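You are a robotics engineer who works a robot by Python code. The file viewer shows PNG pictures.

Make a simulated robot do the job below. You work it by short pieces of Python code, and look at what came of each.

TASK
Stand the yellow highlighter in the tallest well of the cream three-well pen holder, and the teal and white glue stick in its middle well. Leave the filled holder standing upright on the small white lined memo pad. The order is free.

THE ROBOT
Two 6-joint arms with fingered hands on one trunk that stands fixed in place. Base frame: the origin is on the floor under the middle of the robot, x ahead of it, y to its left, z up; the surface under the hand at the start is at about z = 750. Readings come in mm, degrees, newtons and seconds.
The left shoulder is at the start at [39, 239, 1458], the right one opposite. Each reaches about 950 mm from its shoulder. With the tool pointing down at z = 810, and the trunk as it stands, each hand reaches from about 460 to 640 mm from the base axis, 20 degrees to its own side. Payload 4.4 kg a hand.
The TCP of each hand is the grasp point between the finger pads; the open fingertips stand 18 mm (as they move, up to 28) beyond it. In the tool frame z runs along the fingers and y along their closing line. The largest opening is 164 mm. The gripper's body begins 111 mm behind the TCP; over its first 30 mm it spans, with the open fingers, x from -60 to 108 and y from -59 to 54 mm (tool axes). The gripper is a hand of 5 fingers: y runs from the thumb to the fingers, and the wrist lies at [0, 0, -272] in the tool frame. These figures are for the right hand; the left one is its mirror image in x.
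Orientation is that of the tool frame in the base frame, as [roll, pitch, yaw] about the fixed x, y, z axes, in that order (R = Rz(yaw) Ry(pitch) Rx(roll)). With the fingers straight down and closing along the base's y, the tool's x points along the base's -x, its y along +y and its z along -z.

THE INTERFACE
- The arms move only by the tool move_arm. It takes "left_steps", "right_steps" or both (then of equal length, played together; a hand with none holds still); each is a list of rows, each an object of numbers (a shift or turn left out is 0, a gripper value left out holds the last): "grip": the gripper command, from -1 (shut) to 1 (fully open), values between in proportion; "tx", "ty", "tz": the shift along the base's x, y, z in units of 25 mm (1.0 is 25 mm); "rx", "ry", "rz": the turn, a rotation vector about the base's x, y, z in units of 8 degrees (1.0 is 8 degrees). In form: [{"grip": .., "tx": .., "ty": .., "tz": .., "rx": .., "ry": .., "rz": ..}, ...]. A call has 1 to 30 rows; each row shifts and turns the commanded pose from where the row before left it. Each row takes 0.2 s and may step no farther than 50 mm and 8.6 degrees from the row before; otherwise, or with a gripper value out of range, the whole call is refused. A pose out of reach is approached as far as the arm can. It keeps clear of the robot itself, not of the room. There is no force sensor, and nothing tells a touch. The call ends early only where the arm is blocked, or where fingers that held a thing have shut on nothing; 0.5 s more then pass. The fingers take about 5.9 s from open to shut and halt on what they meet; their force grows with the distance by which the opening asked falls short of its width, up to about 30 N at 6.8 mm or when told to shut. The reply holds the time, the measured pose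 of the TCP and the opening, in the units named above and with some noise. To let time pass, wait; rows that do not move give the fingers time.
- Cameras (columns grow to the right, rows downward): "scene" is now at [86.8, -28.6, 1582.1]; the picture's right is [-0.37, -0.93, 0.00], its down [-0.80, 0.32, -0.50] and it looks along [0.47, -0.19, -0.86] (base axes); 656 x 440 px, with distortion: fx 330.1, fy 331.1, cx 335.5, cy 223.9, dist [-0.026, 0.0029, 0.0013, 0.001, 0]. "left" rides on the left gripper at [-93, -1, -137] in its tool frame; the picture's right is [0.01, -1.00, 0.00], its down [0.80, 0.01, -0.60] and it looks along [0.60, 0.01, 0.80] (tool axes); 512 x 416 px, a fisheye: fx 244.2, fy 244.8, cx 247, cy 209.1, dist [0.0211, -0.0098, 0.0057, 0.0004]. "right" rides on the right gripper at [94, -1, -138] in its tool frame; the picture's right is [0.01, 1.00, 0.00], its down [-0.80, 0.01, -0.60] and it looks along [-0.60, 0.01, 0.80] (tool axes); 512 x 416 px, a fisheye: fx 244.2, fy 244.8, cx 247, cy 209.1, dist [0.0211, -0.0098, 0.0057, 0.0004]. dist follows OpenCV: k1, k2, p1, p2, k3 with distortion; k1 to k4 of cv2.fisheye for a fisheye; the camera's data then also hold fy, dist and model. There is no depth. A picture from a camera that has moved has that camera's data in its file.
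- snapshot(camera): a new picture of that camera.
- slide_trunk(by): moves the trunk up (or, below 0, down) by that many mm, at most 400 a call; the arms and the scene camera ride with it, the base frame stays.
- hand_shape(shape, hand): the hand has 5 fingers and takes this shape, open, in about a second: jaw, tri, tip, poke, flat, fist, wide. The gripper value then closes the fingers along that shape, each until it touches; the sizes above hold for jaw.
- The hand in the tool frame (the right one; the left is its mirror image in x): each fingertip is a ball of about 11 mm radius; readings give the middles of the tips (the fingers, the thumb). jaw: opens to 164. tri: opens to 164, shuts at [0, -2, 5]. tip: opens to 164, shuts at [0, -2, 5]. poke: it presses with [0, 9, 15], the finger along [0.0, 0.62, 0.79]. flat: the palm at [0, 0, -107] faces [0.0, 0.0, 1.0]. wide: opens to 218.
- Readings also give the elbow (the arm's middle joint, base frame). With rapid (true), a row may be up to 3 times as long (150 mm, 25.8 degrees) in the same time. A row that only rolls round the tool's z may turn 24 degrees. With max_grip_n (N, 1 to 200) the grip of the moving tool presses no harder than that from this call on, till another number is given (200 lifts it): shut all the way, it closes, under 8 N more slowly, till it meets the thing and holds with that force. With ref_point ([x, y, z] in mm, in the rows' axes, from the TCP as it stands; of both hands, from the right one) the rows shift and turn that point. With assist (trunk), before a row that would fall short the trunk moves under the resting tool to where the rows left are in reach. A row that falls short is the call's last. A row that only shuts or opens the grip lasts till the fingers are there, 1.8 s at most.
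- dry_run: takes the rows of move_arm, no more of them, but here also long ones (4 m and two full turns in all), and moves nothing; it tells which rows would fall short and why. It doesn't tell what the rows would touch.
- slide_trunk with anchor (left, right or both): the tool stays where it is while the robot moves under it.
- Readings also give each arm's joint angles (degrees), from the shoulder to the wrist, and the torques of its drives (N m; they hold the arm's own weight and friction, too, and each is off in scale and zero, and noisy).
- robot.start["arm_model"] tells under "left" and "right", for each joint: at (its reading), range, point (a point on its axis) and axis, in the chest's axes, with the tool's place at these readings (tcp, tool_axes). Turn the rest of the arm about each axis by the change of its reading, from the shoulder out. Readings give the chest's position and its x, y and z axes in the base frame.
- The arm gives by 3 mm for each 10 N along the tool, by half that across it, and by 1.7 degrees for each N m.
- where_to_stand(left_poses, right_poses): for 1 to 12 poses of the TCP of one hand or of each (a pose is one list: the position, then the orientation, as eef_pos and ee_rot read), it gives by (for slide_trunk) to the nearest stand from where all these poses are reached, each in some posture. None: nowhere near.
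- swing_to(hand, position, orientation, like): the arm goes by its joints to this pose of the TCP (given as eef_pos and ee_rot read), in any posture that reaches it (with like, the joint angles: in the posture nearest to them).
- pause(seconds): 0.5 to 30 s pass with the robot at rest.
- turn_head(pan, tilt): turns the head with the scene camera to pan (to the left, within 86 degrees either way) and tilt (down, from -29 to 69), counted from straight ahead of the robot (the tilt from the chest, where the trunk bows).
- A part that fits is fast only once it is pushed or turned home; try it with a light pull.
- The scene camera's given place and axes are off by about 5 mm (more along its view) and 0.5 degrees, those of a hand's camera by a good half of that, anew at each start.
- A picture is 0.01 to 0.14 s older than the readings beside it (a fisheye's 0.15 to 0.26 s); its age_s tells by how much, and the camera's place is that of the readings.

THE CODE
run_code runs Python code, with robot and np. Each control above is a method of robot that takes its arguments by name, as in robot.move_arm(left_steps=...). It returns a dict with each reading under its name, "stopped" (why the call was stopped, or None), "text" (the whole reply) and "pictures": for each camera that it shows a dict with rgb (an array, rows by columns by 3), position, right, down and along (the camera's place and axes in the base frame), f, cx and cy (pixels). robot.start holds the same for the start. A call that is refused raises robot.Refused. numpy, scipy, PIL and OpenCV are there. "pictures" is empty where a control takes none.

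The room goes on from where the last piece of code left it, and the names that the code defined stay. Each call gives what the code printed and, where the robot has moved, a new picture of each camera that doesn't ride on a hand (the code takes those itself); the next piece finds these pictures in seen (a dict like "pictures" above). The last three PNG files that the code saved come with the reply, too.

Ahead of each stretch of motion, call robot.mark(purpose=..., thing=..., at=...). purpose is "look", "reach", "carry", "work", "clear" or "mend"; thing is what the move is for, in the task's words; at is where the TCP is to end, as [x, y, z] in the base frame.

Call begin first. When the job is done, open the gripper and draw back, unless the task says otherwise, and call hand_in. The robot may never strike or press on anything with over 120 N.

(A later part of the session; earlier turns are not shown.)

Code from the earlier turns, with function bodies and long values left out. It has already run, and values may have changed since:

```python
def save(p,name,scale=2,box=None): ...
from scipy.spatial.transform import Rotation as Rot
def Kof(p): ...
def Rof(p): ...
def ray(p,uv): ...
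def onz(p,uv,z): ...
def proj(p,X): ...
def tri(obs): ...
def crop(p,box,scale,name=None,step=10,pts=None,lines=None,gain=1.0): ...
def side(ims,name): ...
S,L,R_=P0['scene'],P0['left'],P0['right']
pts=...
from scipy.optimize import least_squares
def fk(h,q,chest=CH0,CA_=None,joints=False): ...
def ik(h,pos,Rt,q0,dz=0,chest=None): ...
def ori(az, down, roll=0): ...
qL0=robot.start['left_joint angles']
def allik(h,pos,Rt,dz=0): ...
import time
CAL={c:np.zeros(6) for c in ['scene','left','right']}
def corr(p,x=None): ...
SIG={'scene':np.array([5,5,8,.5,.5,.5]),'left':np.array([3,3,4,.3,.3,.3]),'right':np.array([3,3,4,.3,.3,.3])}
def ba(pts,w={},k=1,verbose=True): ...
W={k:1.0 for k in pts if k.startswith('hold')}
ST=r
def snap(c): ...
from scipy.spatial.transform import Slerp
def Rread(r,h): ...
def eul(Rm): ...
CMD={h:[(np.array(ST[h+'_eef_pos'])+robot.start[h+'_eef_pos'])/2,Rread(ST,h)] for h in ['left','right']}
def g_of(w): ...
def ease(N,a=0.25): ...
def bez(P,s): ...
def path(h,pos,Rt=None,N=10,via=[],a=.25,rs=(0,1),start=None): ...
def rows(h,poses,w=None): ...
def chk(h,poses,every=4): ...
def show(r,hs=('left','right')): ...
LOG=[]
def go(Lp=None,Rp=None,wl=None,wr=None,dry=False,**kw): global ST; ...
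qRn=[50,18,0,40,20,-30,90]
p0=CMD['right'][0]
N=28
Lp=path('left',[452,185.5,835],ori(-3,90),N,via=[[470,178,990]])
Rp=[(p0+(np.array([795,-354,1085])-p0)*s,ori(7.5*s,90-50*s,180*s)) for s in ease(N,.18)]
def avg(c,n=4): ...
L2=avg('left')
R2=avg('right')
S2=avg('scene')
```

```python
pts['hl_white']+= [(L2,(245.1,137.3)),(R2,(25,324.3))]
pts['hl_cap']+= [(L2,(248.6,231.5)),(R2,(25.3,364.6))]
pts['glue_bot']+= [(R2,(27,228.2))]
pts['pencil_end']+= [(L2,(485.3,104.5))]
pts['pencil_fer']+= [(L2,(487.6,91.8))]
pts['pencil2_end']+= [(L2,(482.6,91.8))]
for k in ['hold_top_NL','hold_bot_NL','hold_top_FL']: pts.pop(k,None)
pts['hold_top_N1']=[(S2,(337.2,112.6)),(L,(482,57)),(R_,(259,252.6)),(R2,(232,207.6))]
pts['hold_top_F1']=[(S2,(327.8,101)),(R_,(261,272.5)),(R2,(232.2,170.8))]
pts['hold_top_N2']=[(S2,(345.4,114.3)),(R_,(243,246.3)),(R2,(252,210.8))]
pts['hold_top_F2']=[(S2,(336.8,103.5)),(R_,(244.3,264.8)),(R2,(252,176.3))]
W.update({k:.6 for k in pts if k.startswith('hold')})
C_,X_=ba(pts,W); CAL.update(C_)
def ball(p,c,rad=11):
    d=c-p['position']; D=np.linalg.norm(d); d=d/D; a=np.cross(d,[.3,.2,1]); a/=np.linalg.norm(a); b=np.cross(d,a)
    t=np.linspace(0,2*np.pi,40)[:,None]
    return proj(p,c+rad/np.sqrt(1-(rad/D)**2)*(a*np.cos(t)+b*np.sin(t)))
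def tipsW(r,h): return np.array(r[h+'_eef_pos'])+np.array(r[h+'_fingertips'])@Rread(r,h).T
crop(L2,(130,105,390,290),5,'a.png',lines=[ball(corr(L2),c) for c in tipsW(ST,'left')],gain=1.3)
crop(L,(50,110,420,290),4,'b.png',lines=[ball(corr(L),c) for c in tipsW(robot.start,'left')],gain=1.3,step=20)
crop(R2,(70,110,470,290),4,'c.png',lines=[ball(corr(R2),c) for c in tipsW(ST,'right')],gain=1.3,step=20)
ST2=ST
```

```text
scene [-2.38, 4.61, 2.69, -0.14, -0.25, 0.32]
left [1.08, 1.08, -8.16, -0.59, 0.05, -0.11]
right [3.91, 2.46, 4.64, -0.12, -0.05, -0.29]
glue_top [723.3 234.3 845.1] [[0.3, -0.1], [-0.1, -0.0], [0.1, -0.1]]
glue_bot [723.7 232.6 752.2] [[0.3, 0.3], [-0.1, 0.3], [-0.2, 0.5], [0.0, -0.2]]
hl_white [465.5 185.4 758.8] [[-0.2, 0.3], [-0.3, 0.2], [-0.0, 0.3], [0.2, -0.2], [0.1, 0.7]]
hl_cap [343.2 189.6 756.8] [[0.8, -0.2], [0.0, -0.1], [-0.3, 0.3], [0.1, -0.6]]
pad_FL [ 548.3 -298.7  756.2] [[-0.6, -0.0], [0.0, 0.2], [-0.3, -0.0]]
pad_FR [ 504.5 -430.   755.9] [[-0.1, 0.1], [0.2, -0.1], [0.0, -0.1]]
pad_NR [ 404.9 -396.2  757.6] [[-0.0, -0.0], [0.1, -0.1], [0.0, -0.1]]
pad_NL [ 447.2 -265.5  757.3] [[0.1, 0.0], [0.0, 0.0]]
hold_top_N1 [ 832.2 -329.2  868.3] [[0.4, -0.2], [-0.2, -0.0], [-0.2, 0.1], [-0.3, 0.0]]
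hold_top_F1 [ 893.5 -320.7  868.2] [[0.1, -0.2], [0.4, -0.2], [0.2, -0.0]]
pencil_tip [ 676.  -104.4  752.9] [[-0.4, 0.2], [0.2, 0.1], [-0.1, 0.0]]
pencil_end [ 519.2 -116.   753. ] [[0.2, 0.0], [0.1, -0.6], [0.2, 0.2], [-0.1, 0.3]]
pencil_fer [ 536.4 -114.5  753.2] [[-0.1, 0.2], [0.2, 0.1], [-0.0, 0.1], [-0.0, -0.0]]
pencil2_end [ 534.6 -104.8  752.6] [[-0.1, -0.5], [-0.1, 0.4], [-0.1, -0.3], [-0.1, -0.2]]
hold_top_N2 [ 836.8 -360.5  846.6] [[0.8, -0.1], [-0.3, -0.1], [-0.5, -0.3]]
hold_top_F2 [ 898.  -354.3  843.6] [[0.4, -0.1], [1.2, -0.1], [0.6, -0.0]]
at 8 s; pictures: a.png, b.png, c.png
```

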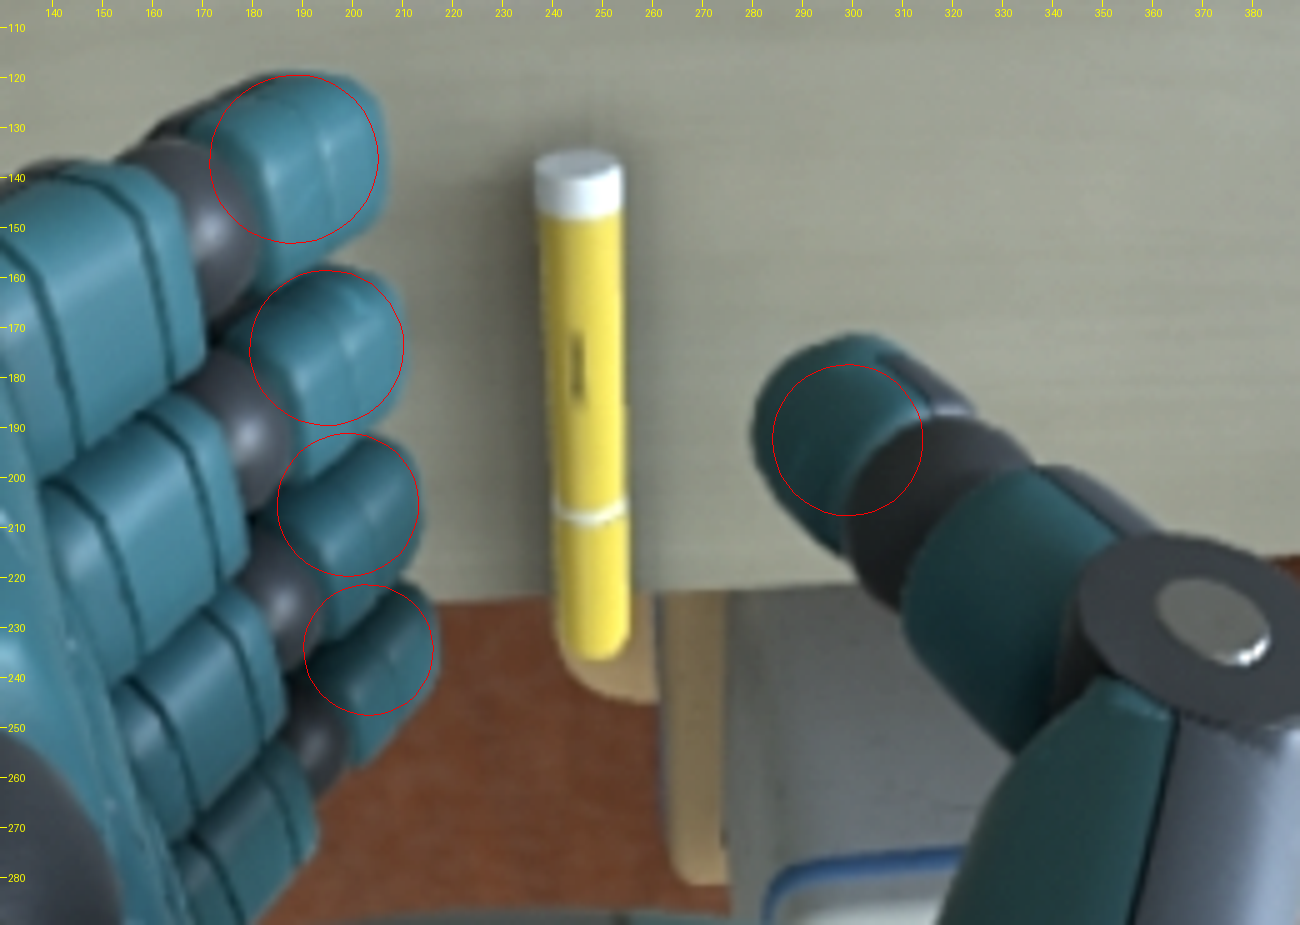

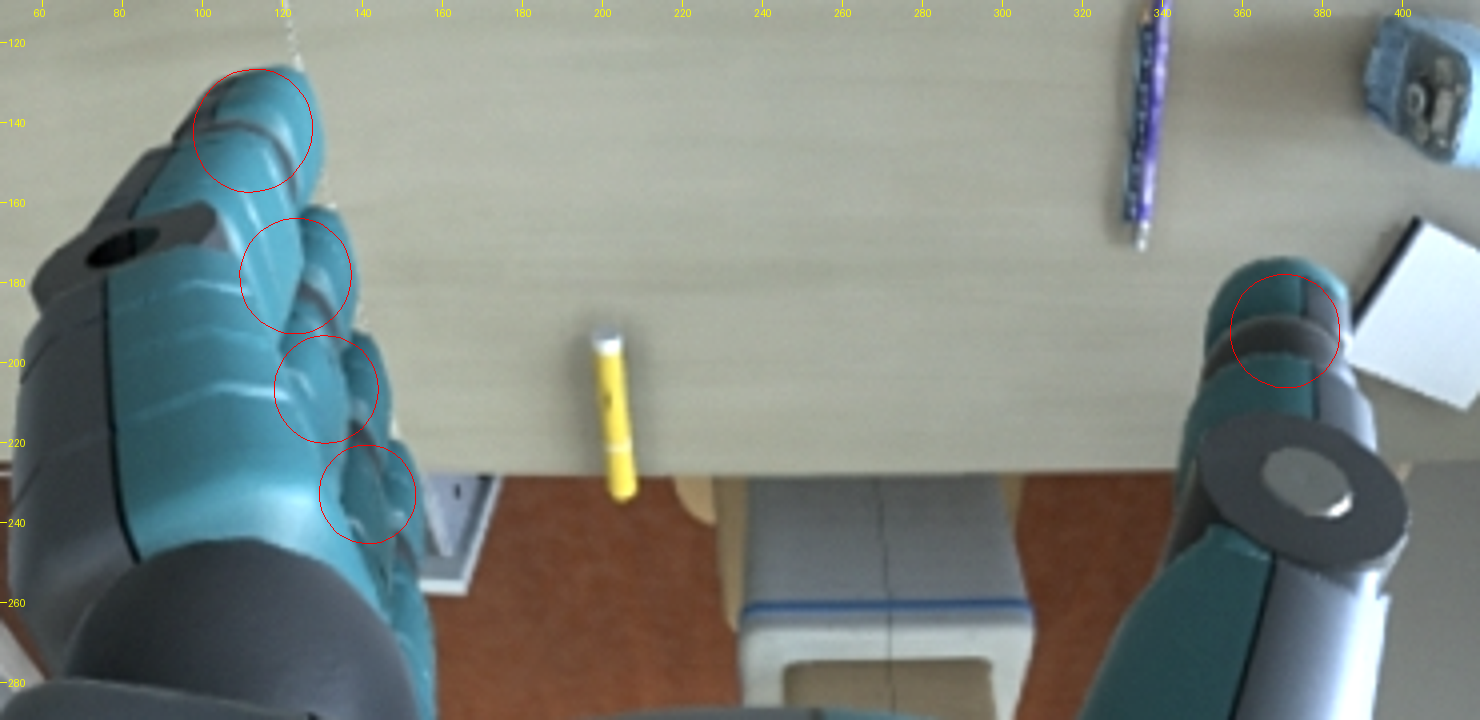

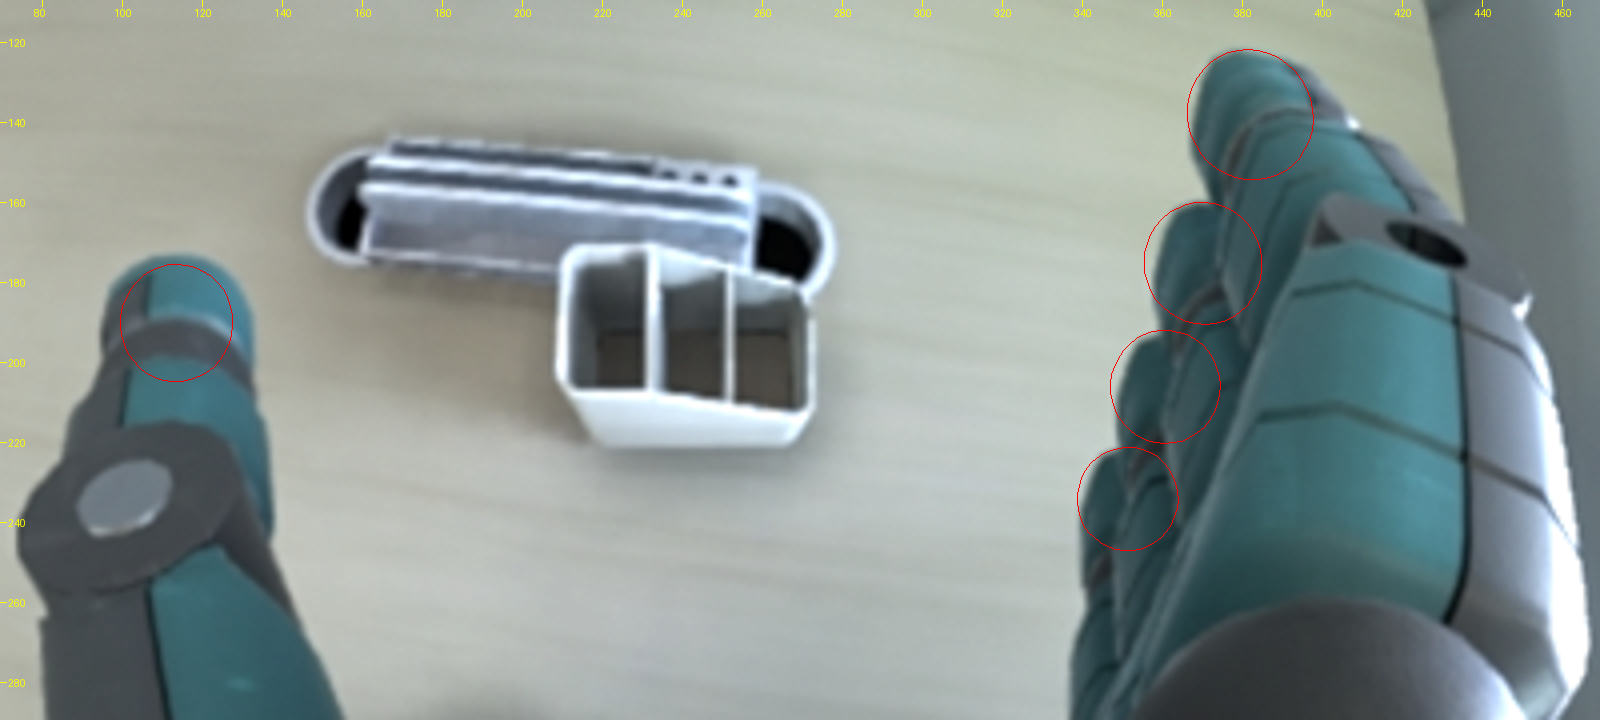

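```python
FIX=[]
for X,uv in zip(tipsW(ST2,'left'),[(190.2,135.3),(196,173.2),(199.8,205.3),(204.3,234),(298.8,190.3)]): FIX.append((L2,X,uv))
for X,uv in zip(tipsW(robot.start,'left'),[(114.5,140.5),(125,175.8),(134,206),(143.5,232),(369,191.7)]): FIX.append((L,X,uv))
for X,uv in zip(tipsW(ST2,'right'),[(383,138.5),(372,176),(362.5,207.5),(352.5,235),(114,191.6)]): FIX.append((R2,X,uv))
def ba(pts,w={},k=1.5,verbose=True):
    names=list(pts); X0=np.array([tri([(corr(p),uv) for p,uv in pts[n]])[0] for n in names]); cams=['scene','left','right']
    def f(x):
        C={c:x[6*i:6*i+6] for i,c in enumerate(cams)}; X=x[18:].reshape(-1,3); r=[C[c]/SIG[c]/k for c in cams]; cache={}
        def cp(p):
            if id(p) not in cache: cache[id(p)]=corr(p,C[p['cam']])
            return cache[id(p)]
        for n,Xi in zip(names,X):
            for p,uv in pts[n]: r.append((proj(cp(p),Xi)[0]-uv)/w.get(n,.4))
        for p,Xi,uv in FIX: r.append((proj(cp(p),Xi)[0]-uv)/1.0)
        return np.concatenate(r)
    s=least_squares(f,np.r_[np.concatenate([CAL[c] for c in cams]),X0.ravel()],loss='soft_l1',f_scale=2)
    C={c:s.x[6*i:6*i+6] for i,c in enumerate(cams)}; X=dict(zip(names,s.x[18:].reshape(-1,3)))
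    if verbose:
        for c in cams: print(c,np.round(C[c],2).tolist())
        for n in names: print(n,X[n],[np.round(proj(corr(p,C[p['cam']]),X[n])[0]-uv,1).tolist() for p,uv in pts[n]])
        print([np.round(proj(corr(p,C[p['cam']]),Xi)[0]-uv,1).tolist() for p,Xi,uv in FIX])
    return C,X
C_,X_=ba(pts,W); CAL.update(C_)
c=corr(L2)
for v,(u0,u1) in [(142,(236.6,253.7)),(165,(237.7,254.2)),(200,(239.6,254.7)),(218,(240.2,255.4))]:
    e=onz(c,[(u0,v),(u1,v)],758); print(e.mean(0),np.linalg.norm(e[0]-e[1]))
```

```text
scene [-1.32, 4.07, 1.81, -0.13, -0.32, 0.32]
left [0.6, 2.13, -9.76, -0.54, 0.05, -0.14]
right [2.78, 1.33, 4.67, -0.29, 0.07, -0.21]
glue_top [723.5 235.  846.2] [[0.1, -0.0], [-0.0, -0.1], [0.2, -0.1]]
glue_bot [724.2 233.4 752.4] [[0.2, 0.4], [0.0, 0.1], [-0.4, 0.3], [-0.4, -0.2]]
hl_white [465.4 185.8 759.3] [[-0.3, 0.4], [-0.2, 0.0], [0.1, 0.2], [0.2, -0.3], [-0.0, 1.0]]
hl_cap [343.2 190.  758. ] [[0.7, -0.2], [0.1, -0.1], [-0.3, 0.2], [-0.0, -0.2]]
pad_FL [ 548.6 -298.9  757. ] [[-0.6, -0.0], [-0.0, 0.2], [-0.3, -0.0]]
pad_FR [ 504.9 -429.8  757. ] [[-0.2, 0.0], [0.1, -0.0], [-0.0, -0.1]]
pad_NR [ 405.5 -396.2  758.5] [[-0.1, -0.1], [0.1, -0.2], [-0.0, -0.2]]
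pad_NL [ 447.6 -265.7  757.5] [[0.1, 0.0], [0.0, 0.0]]
hold_top_N1 [ 832.3 -329.2  869.1] [[0.5, -0.2], [-0.5, 0.2], [-0.1, 0.2], [-0.1, -0.2]]
hold_top_F1 [ 893.1 -320.7  869.3] [[0.2, -0.1], [0.5, -0.1], [0.2, -0.0]]
pencil_tip [ 676.3 -104.4  753.5] [[-0.4, 0.2], [0.2, 0.0], [-0.1, 0.0]]
pencil_end [ 519.5 -116.3  754. ] [[0.3, -0.1], [0.3, -0.6], [0.3, 0.2], [-0.2, 0.3]]
pencil_fer [ 536.7 -114.7  754.2] [[-0.1, 0.1], [0.4, 0.1], [0.1, 0.2], [-0.2, 0.0]]
pencil2_end [ 534.9 -105.   753.6] [[-0.0, -0.6], [0.1, 0.3], [0.0, -0.3], [-0.2, -0.2]]
hold_top_N2 [ 836.5 -360.4  847.6] [[0.9, 0.0], [-0.1, -0.1], [-0.4, -0.3]]
hold_top_F2 [ 897.4 -354.2  844.9] [[0.5, 0.0], [1.3, -0.0], [0.6, -0.1]]
[[-0.5, 0.3], [0.0, -0.1], [0.3, -1.0], [-0.3, -0.8], [0.4, 1.2], [0.1, 0.8], [-0.0, 1.7], [-1.6, -0.3], [-1.0, -0.1], [1.3, -0.4], [0.0, 0.7], [-0.9, 0.1], [-0.9, -0.6], [-0.5, -0.3], [0.3, -0.4]]
[459.8 186.3 758. ] 16.6531565937834
[434.6 187.1 758. ] 16.88597398122066
[391.  188.5 758. ] 16.924703948079227
[365.1 189.3 758. ] 18.00690618044716
at 8 s; pictures: none, as the robot has not moved
```

```python
robot.mark(purpose="reach",thing="yellow highlighter",at=[444.5,186.6,768.5])
Lp=path('left',[444.8,186.5,769.5],ori(-1.9,90.3),8,a=.35)
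r=go(Lp,wl=32,max_grip_n=12)
L3=avg('left');ST3=ST
crop(L3,(170,95,330,300),5,'a.png',lines=[ball(corr(L3),c,rad) for c,rad in zip(tipsW(ST,'left'),[11]*4+[14])],pts=proj(corr(L3),[X_['hl_white'],X_['hl_cap']]),gain=1.3)
```

```text
stopped: None clock 9.7
left pos [446.4, 185.1, 779.2] err [ 1.6 -1.4  9.7] roterr [-0.9 -0.4 -0.3] w 33.6
   tips [[-42.6, 28.2, 6.2], [-13.9, 27.7, 5.6], [14.1, 27.9, 6.5], [43.1, 28.3, 6.2], [-1.0, -27.8, 2.5]]
   q [11.1, -3.6, 0.0, 75.5, -2.2, -85.6, 92.0] tau [10.55, 3.4, 0.82, 4.12, -1.13, 1.02, 0.14]
at 10 s; pictures: scene, a.png
```

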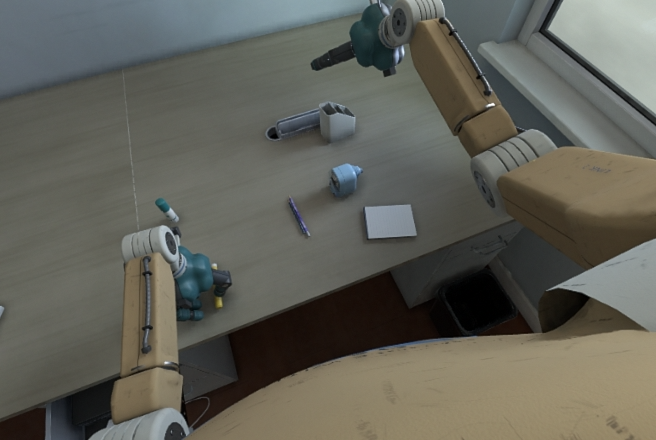

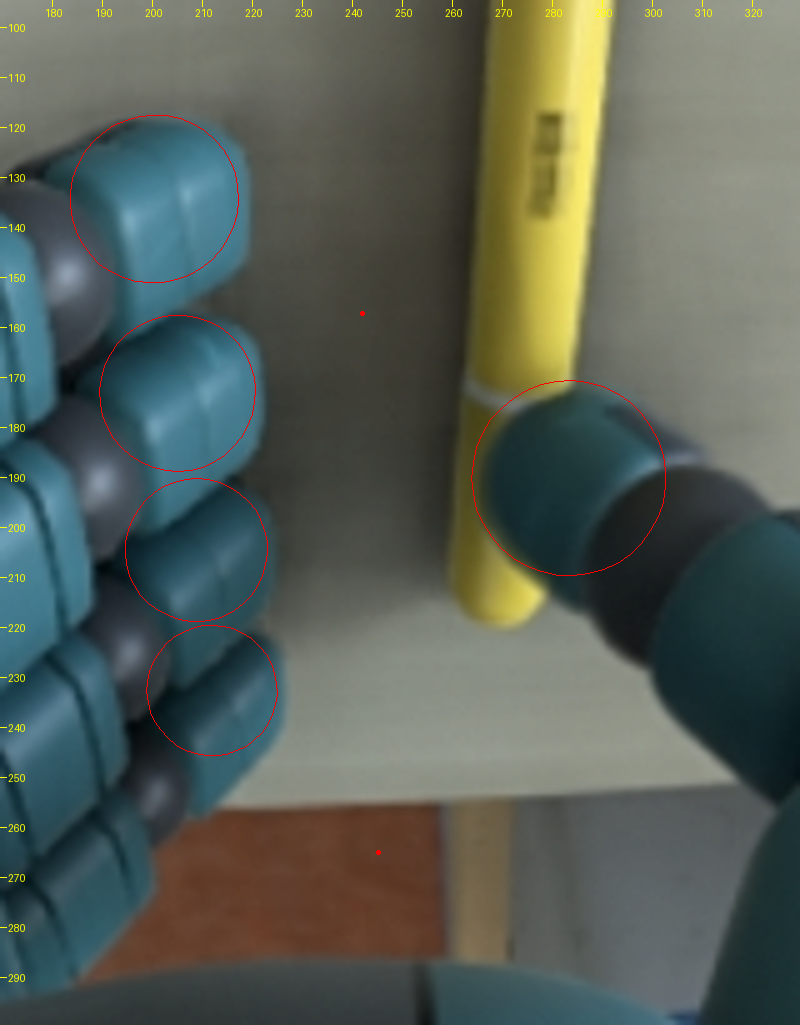

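```python
S3=avg('scene');R3=avg('right')
save(L3,'a.png',2); save(S3,'b.png',2); save(R3,'c.png',2)
print(ST['text'])
```

```text
clock: 9.7
left_eef_pos: [446.4, 185.1, 779.2]
left_ee_rot: [-179.1, 0.1, 177.8]
left_grip_width: 33.6
left_shape: tip
left_fingertips: [[-42.6, 28.2, 6.2], [-13.9, 27.7, 5.6], [14.1, 27.9, 6.5], [43.1, 28.3, 6.2], [-1.0, -27.8, 2.5]]
left_joint angles: [11.1, -3.6, 0.0, 75.5, -2.2, -85.6, 92.0]
left_joint torques: [10.55, 3.4, 0.82, 4.12, -1.13, 1.02, 0.14]
left_elbow: [115.8, 215.5, 1109.2]
right_eef_pos: [792.9, -352.7, 1084.3]
right_ee_rot: [179.8, -49.9, 7.4]
right_grip_width: 163.9
right_shape: jaw
right_fingertips: [[42.9, 93.6, 6.7], [13.8, 92.5, 7.0], [-13.7, 92.7, 6.9], [-43.5, 93.4, 7.3], [0.0, -96.4, 4.0]]
right_joint angles: [34.9, 25.8, 0.0, 69.4, 30.5, -54.7, 82.8]
right_joint torques: [24.84, 9.95, -0.37, 9.42, 0.11, 1.93, -0.25]
right_elbow: [257.3, -370.5, 1209.5]
left joints allow a turn about the tool's z of: [260.0, -80.0]
trunk travel left (down, up): [-698.0, 43.0]
chest position: [7.0, -2.6, 1446.3]
chest axes: [[1.0, 0.0, -0.0047], [0.0, 1.0, 0.0021], [0.0047, -0.0021, 1.0]]
head pan, tilt: [-21.8, 59.4]
at 10 s; pictures: a.png, b.png, c.png
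```

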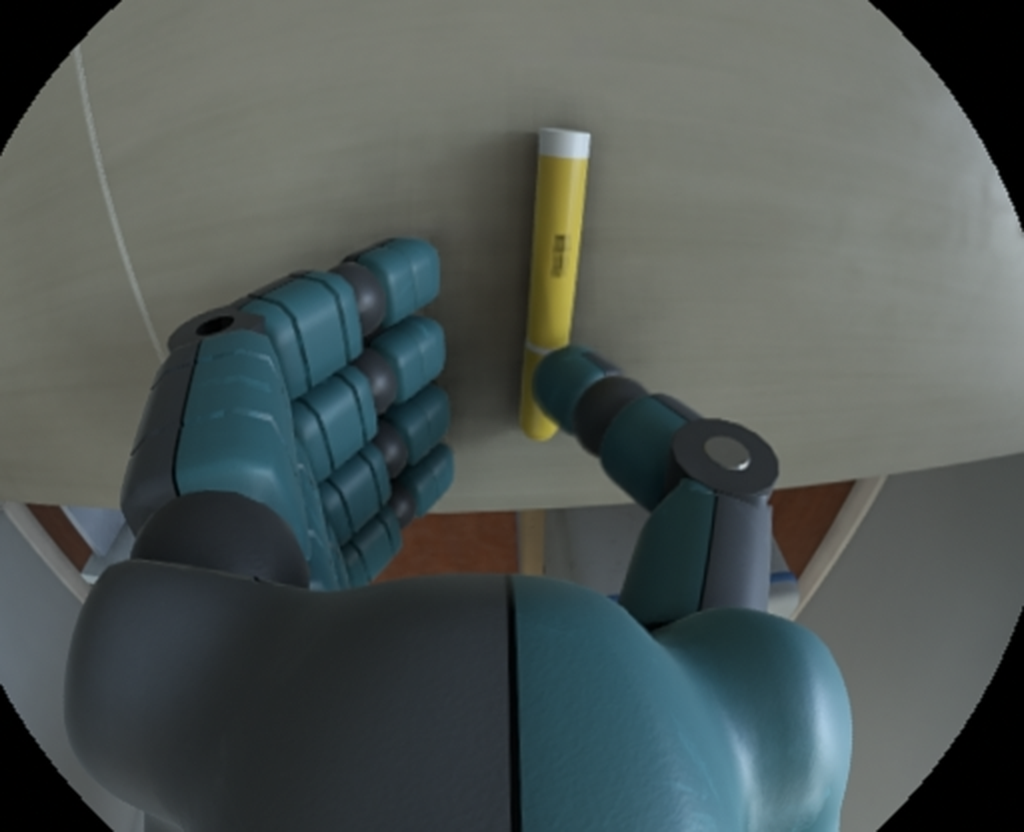

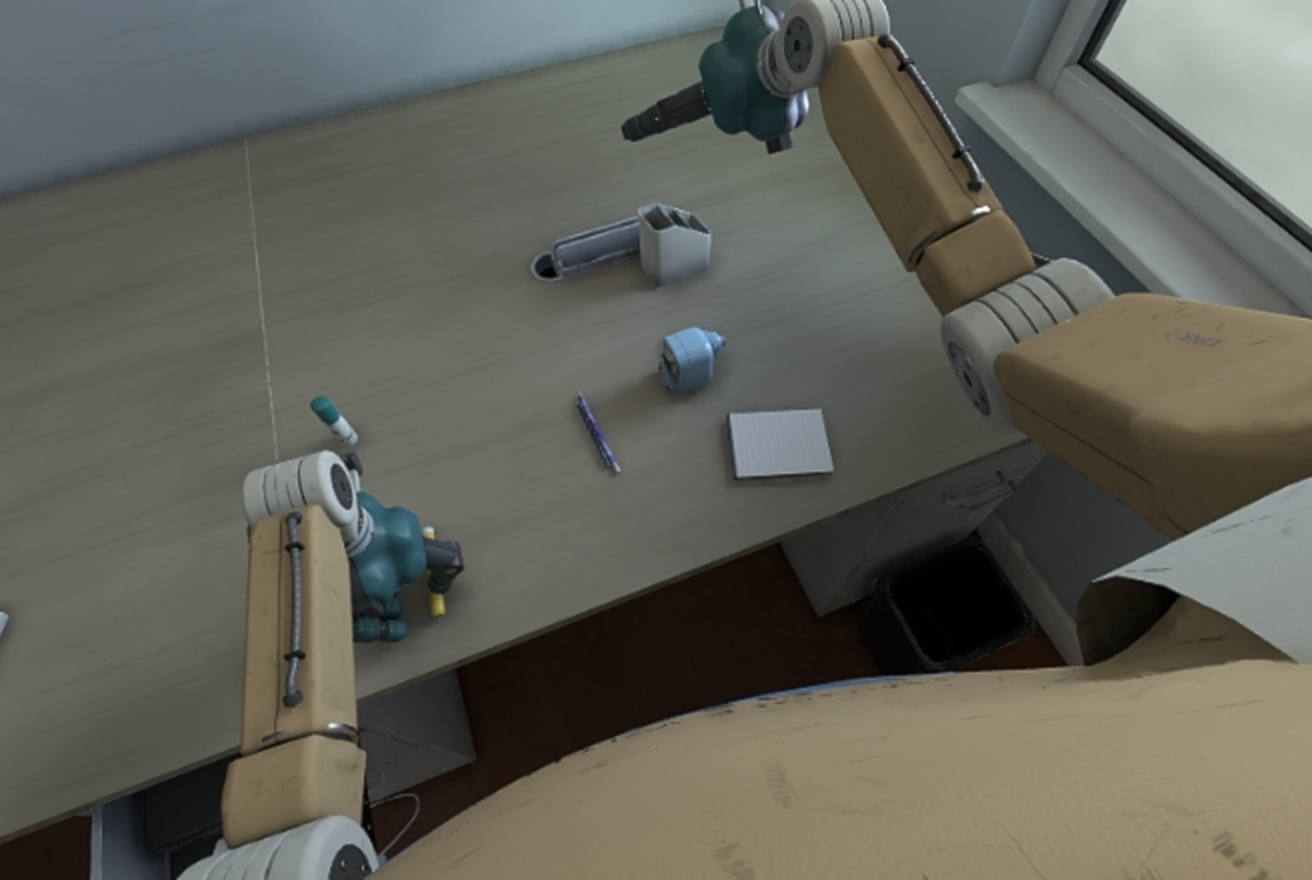

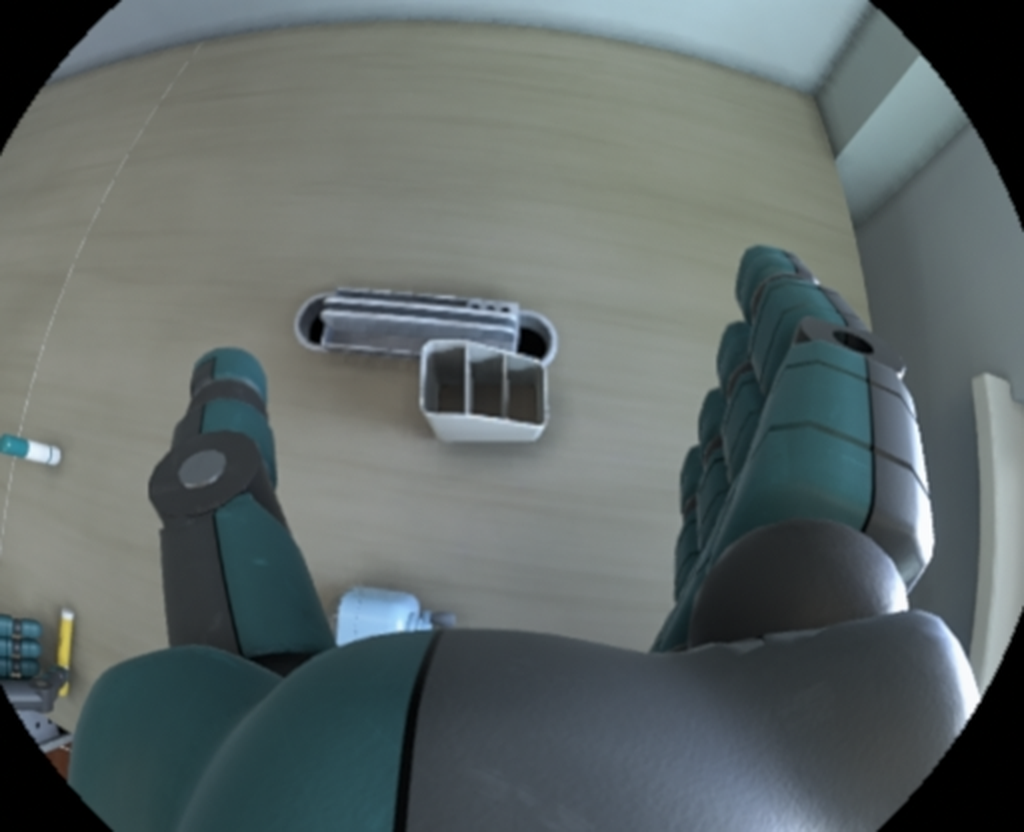

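```python
c=corr(L3)
a=onz(c,(282.5,64.8),758.5); b=onz(c,(269.3,212.5),759); print(a,b,np.linalg.norm(a-b))
d=(a-b)/np.linalg.norm(a-b); az=np.degrees(np.arctan2(d[1],d[0])); G=a-21*d; print(az,G)
robot.mark(purpose="mend",thing="yellow highlighter",at=[G[0],G[1],796])
p=CMD['left'][0]; Rl=CMD['left'][1]
Lp=[(p+[0,0,5],Rl),(p+[0,0,12],Rl),(p+[1,0,21],Rl)]
Lp+=path('left',[G[0],G[1],795],ori(az,90.3),7,via=[p+[10,-3,32]],a=.3,start=Lp[-1])
r=go(Lp,wl=[32,32,32]+[40]*7)
L4=avg('left');ST4=ST
crop(L4,(170,95,330,300),5,'a.png',pts=proj(corr(L4),[a,b]),gain=1.3)
```

```text
[531.  156.2 758.5] [412.4 165.5 759. ] 118.96407657515445
-4.481229534533051 [510.  157.9 758.6]
stopped: None clock 13.4
left pos [507.1, 159.8, 797.3] err [-2.9  1.9  2.3] roterr [ 0.1 -0.5 -0. ] w 38.8
   tips [[-42.6, 30.8, 6.4], [-14.3, 30.7, 6.2], [14.3, 31.3, 5.9], [43.3, 30.7, 6.0], [-0.6, -33.8, 4.2]]
   q [22.1, -4.0, 0.0, 64.6, -2.6, -85.1, 93.5] tau [19.96, 0.04, 1.71, 8.81, -0.23, -0.46, 0.11]
at 13 s; pictures: scene, a.png
```

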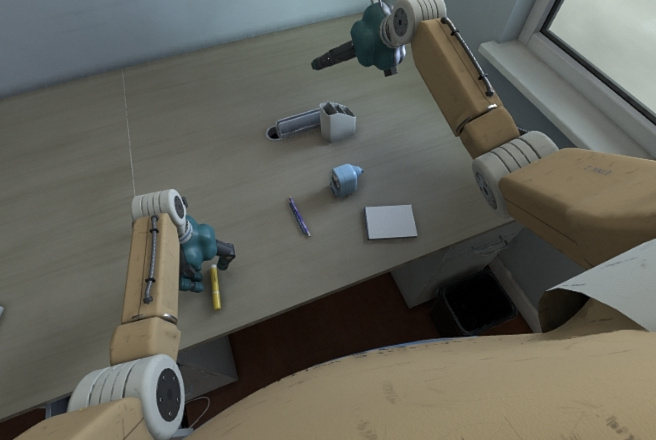

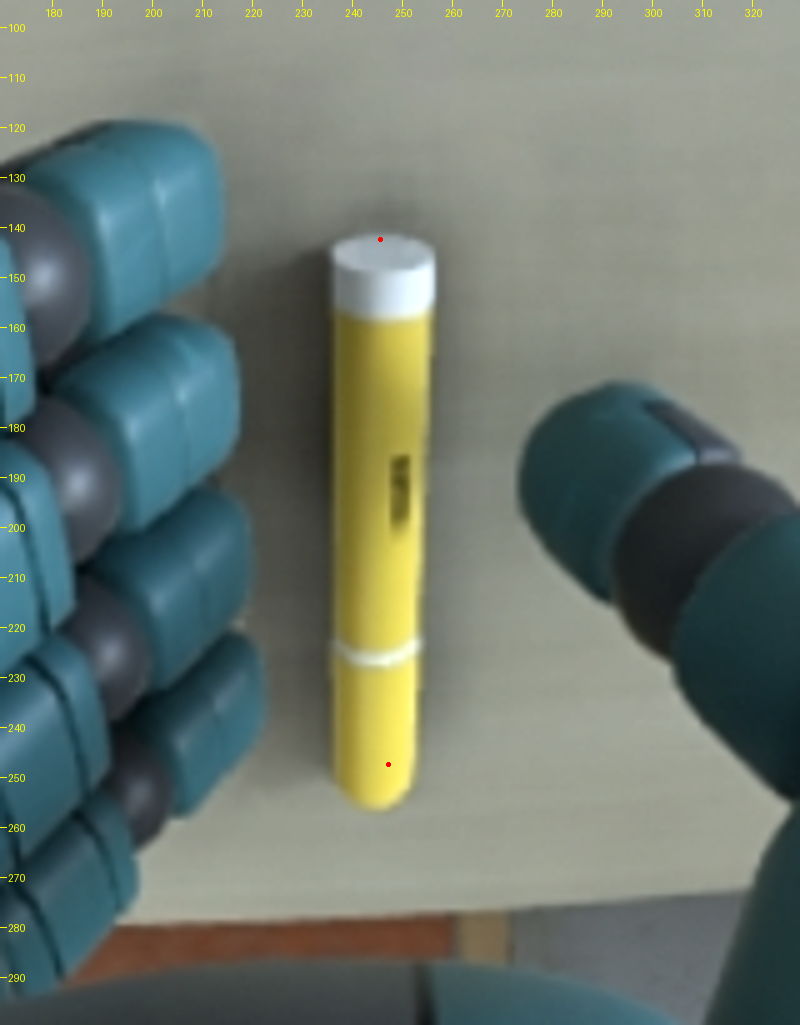

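```python
c=corr(L4)
a=onz(c,(246,145),758.5); b=onz(c,(244.3,249.5),759); print(a,b,np.linalg.norm(a-b))
d=(a-b)/np.linalg.norm(a-b); az=np.degrees(np.arctan2(d[1],d[0])); G=a-21*d; print(az,G)
err=np.array(ST['left_eef_pos'])-CMD['left'][0]
robot.mark(purpose="reach",thing="yellow highlighter",at=[G[0],G[1],768.5])
Lp=path('left',np.array([G[0],G[1],768.5])-err*.9,ori(az,90.3),5,a=.35)
r=go(Lp,wl=34)
L5=avg('left');ST5=ST
crop(L5,(170,95,330,300),5,'a.png',pts=proj(corr(L5),[a,b]),gain=1.3)
```

```text
[528.7 156.1 758.5] [409.2 168.9 759. ] 120.1013292248332
-6.140368143295665 [507.8 158.3 758.6]
stopped: None clock 14.8
left pos [507.8, 157.9, 769.9] err [-2.6  1.3  3.5] roterr [-0.  -0.2  0. ] w 35.3
   tips [[-42.5, 27.6, 6.3], [-14.2, 28.3, 5.8], [13.6, 28.1, 5.6], [43.3, 27.7, 6.1], [-0.4, -30.8, 3.1]]
   q [23.8, -3.6, 0.0, 57.1, -2.1, -79.5, 92.5] tau [19.73, 1.42, 0.56, 8.65, -0.29, -0.13, 0.0]
at 15 s; pictures: scene, a.png
```

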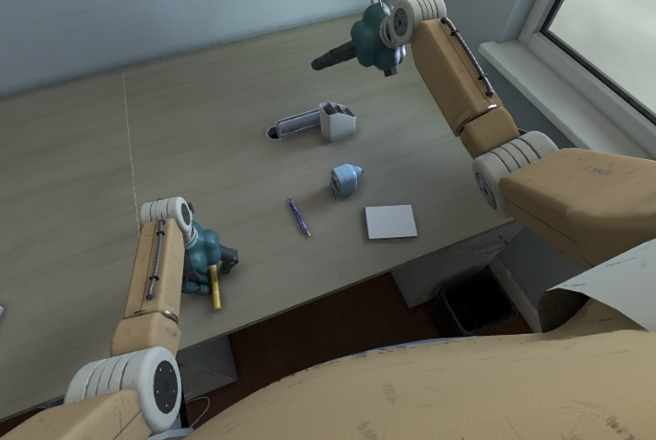

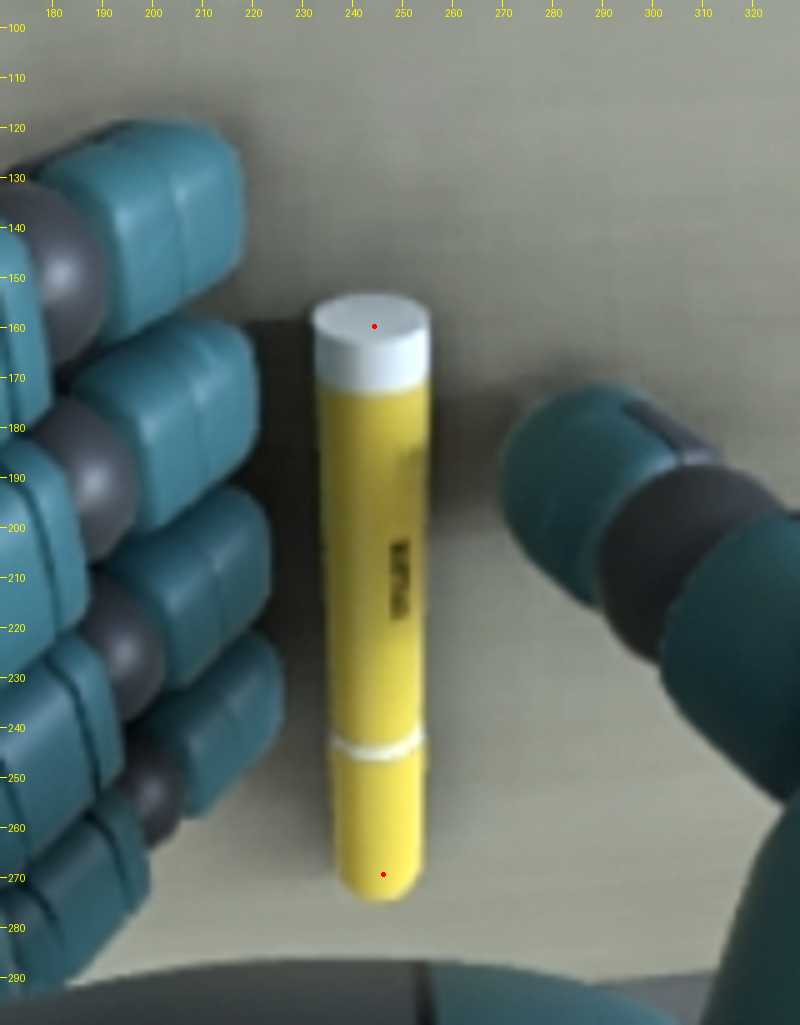

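```python
p=CMD['left'][0]; Rl=CMD['left'][1]
Lp=[(p+[0.3,0.2,-1.5],Rl)]*3
r=go(Lp,wl=0,max_grip_n=12)
L6=avg('left');ST6=ST
crop(L6,(170,95,330,300),5,'a.png',pts=proj(corr(L6),[a,b]),gain=1.3)
```

```text
stopped: None clock 15.9
left pos [509.4, 155.6, 769.7] err [-1.3 -1.2  4.8] roterr [-0.3 -0.3  0. ] w 20.0
   tips [[-43.0, 17.9, 6.5], [-13.9, 18.2, 5.7], [14.3, 17.0, 6.1], [43.8, 18.4, 6.2], [-0.5, -25.5, 3.1]]
   q [24.0, -3.5, 0.0, 56.7, -1.5, -79.2, 92.4] tau [17.21, 3.85, 0.27, 8.66, -1.21, -0.18, 0.15]
at 16 s; pictures: scene, a.png
```

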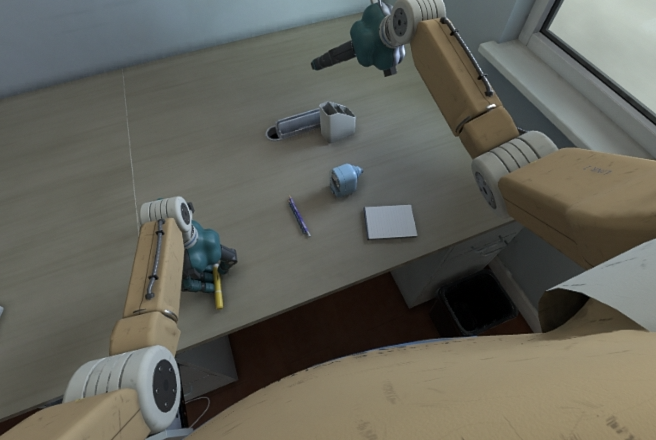

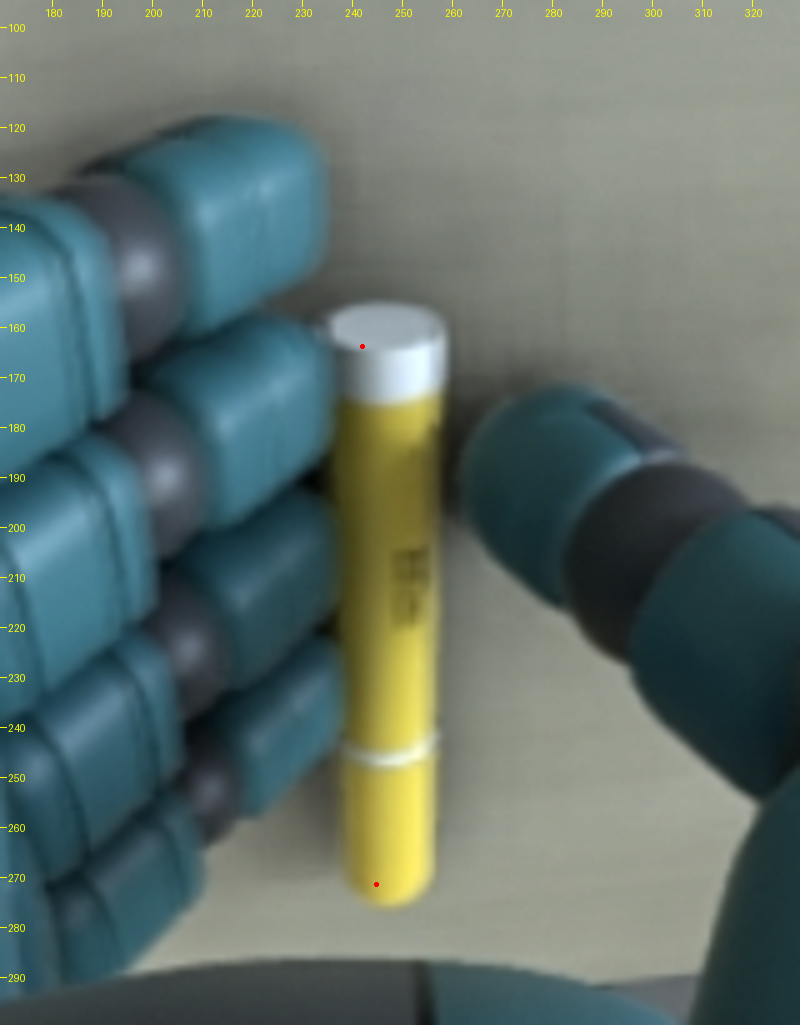

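```python
time.sleep(1.0)
rr=robot.snapshot(camera='left'); print(rr.keys())
L6=avg('left'); print(L6['position'],L5['position'])
crop(L6,(200,130,310,240),9,'a.png',gain=1.6)
```

```text
dict_keys(['stopped', 'text', 'taken', 'pictures'])
[602.8 145.1 906.1] [599.7 146.3 905.7]
at 16 s; pictures: a.png
```

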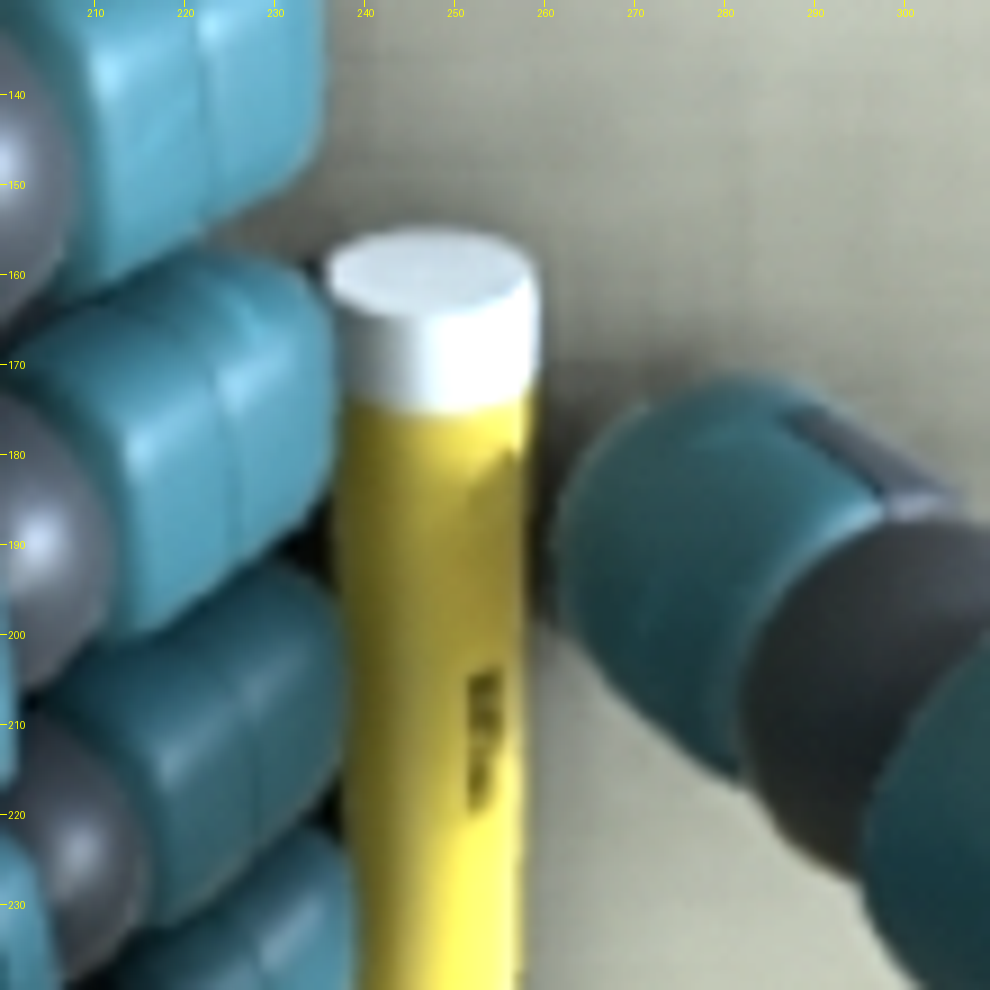

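```python
p=CMD['left'][0]; Rl=CMD['left'][1]
Lp=[(p+[0,-.5,1.2],Rl),(p+[0,-1,2.0],Rl),(p+[0,-1,2.0],Rl)]
r=go(Lp,wl=0)
L6=snap('left');L6=avg('left',2);ST6=ST
crop(L6,(200,130,310,290),6,'a.png',gain=1.6)
```

```text
stopped: None clock 17.3
left pos [508.8, 157.4, 769.6] err [-1.9  1.6  2.7] roterr [ 0.2 -0.3  0. ] w 11.8
   tips [[-43.5, 12.9, 5.9], [-14.0, 12.2, 6.2], [13.9, 12.1, 6.5], [43.0, 11.7, 6.0], [0.3, -22.6, 3.2]]
   q [23.8, -3.7, 0.0, 57.2, -2.1, -79.5, 92.6] tau [19.7, -0.22, 1.14, 8.26, -0.34, -0.18, 0.2]
at 17 s; pictures: scene, a.png
```

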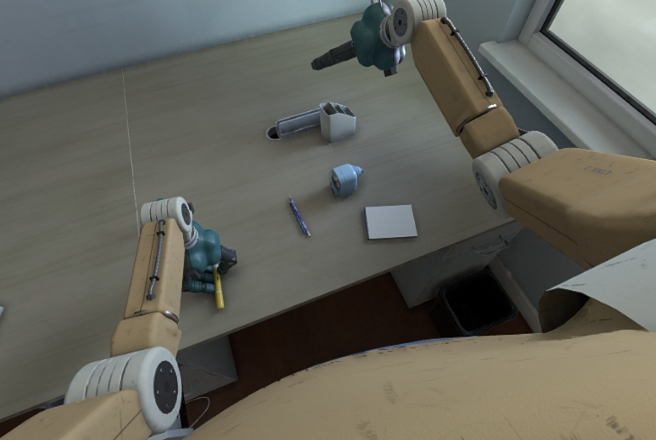

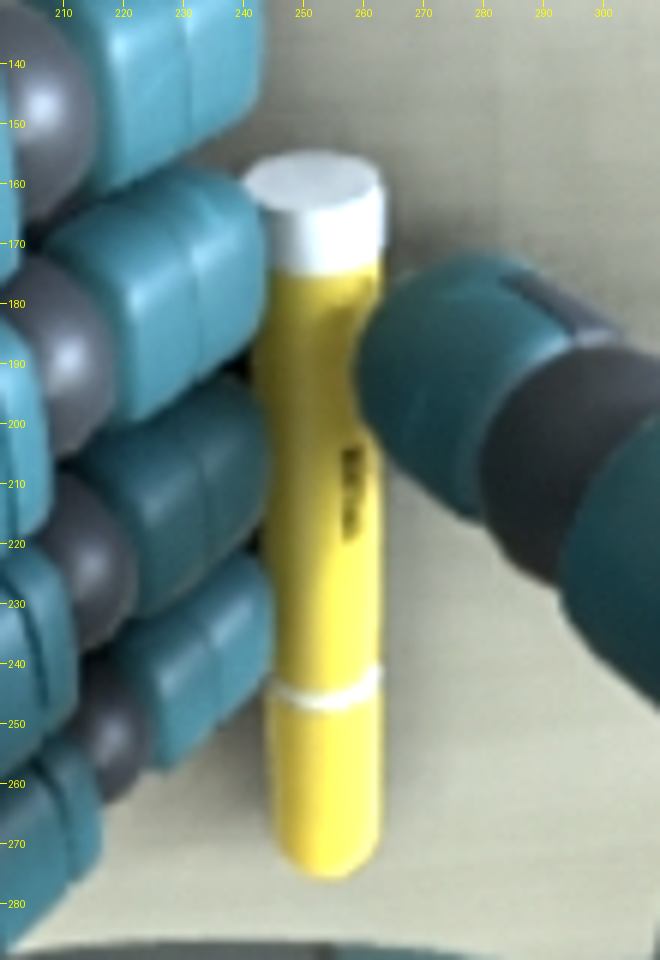

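```python
robot.mark(purpose="carry",thing="yellow highlighter",at=[509,157,795])
Lp=path('left',CMD['left'][0]+[0,0,25],N=4,a=.4)
r=go(Lp,wl=0)
L7=snap('left');L7=avg('left',2);ST7=ST
side([crop(L6,(200,130,310,290),5,gain=1.6),crop(L7,(200,130,310,290),5,gain=1.6)],'a.png')
```

```text
stopped: None clock 18.5
left pos [509.2, 158.4, 794.5] err [-1.5  2.6  2.6] roterr [ 0.3 -0.2  0. ] w 11.4
   tips [[-43.5, 12.9, 5.9], [-14.0, 12.2, 6.2], [13.9, 12.1, 6.5], [43.0, 11.7, 6.0], [0.3, -22.6, 3.2]]
   q [22.5, -4.1, 0.0, 63.3, -2.7, -84.5, 92.1] tau [20.44, 0.41, 0.73, 9.68, 0.0, -0.41, 0.16]
at 19 s; pictures: scene, a.png
```

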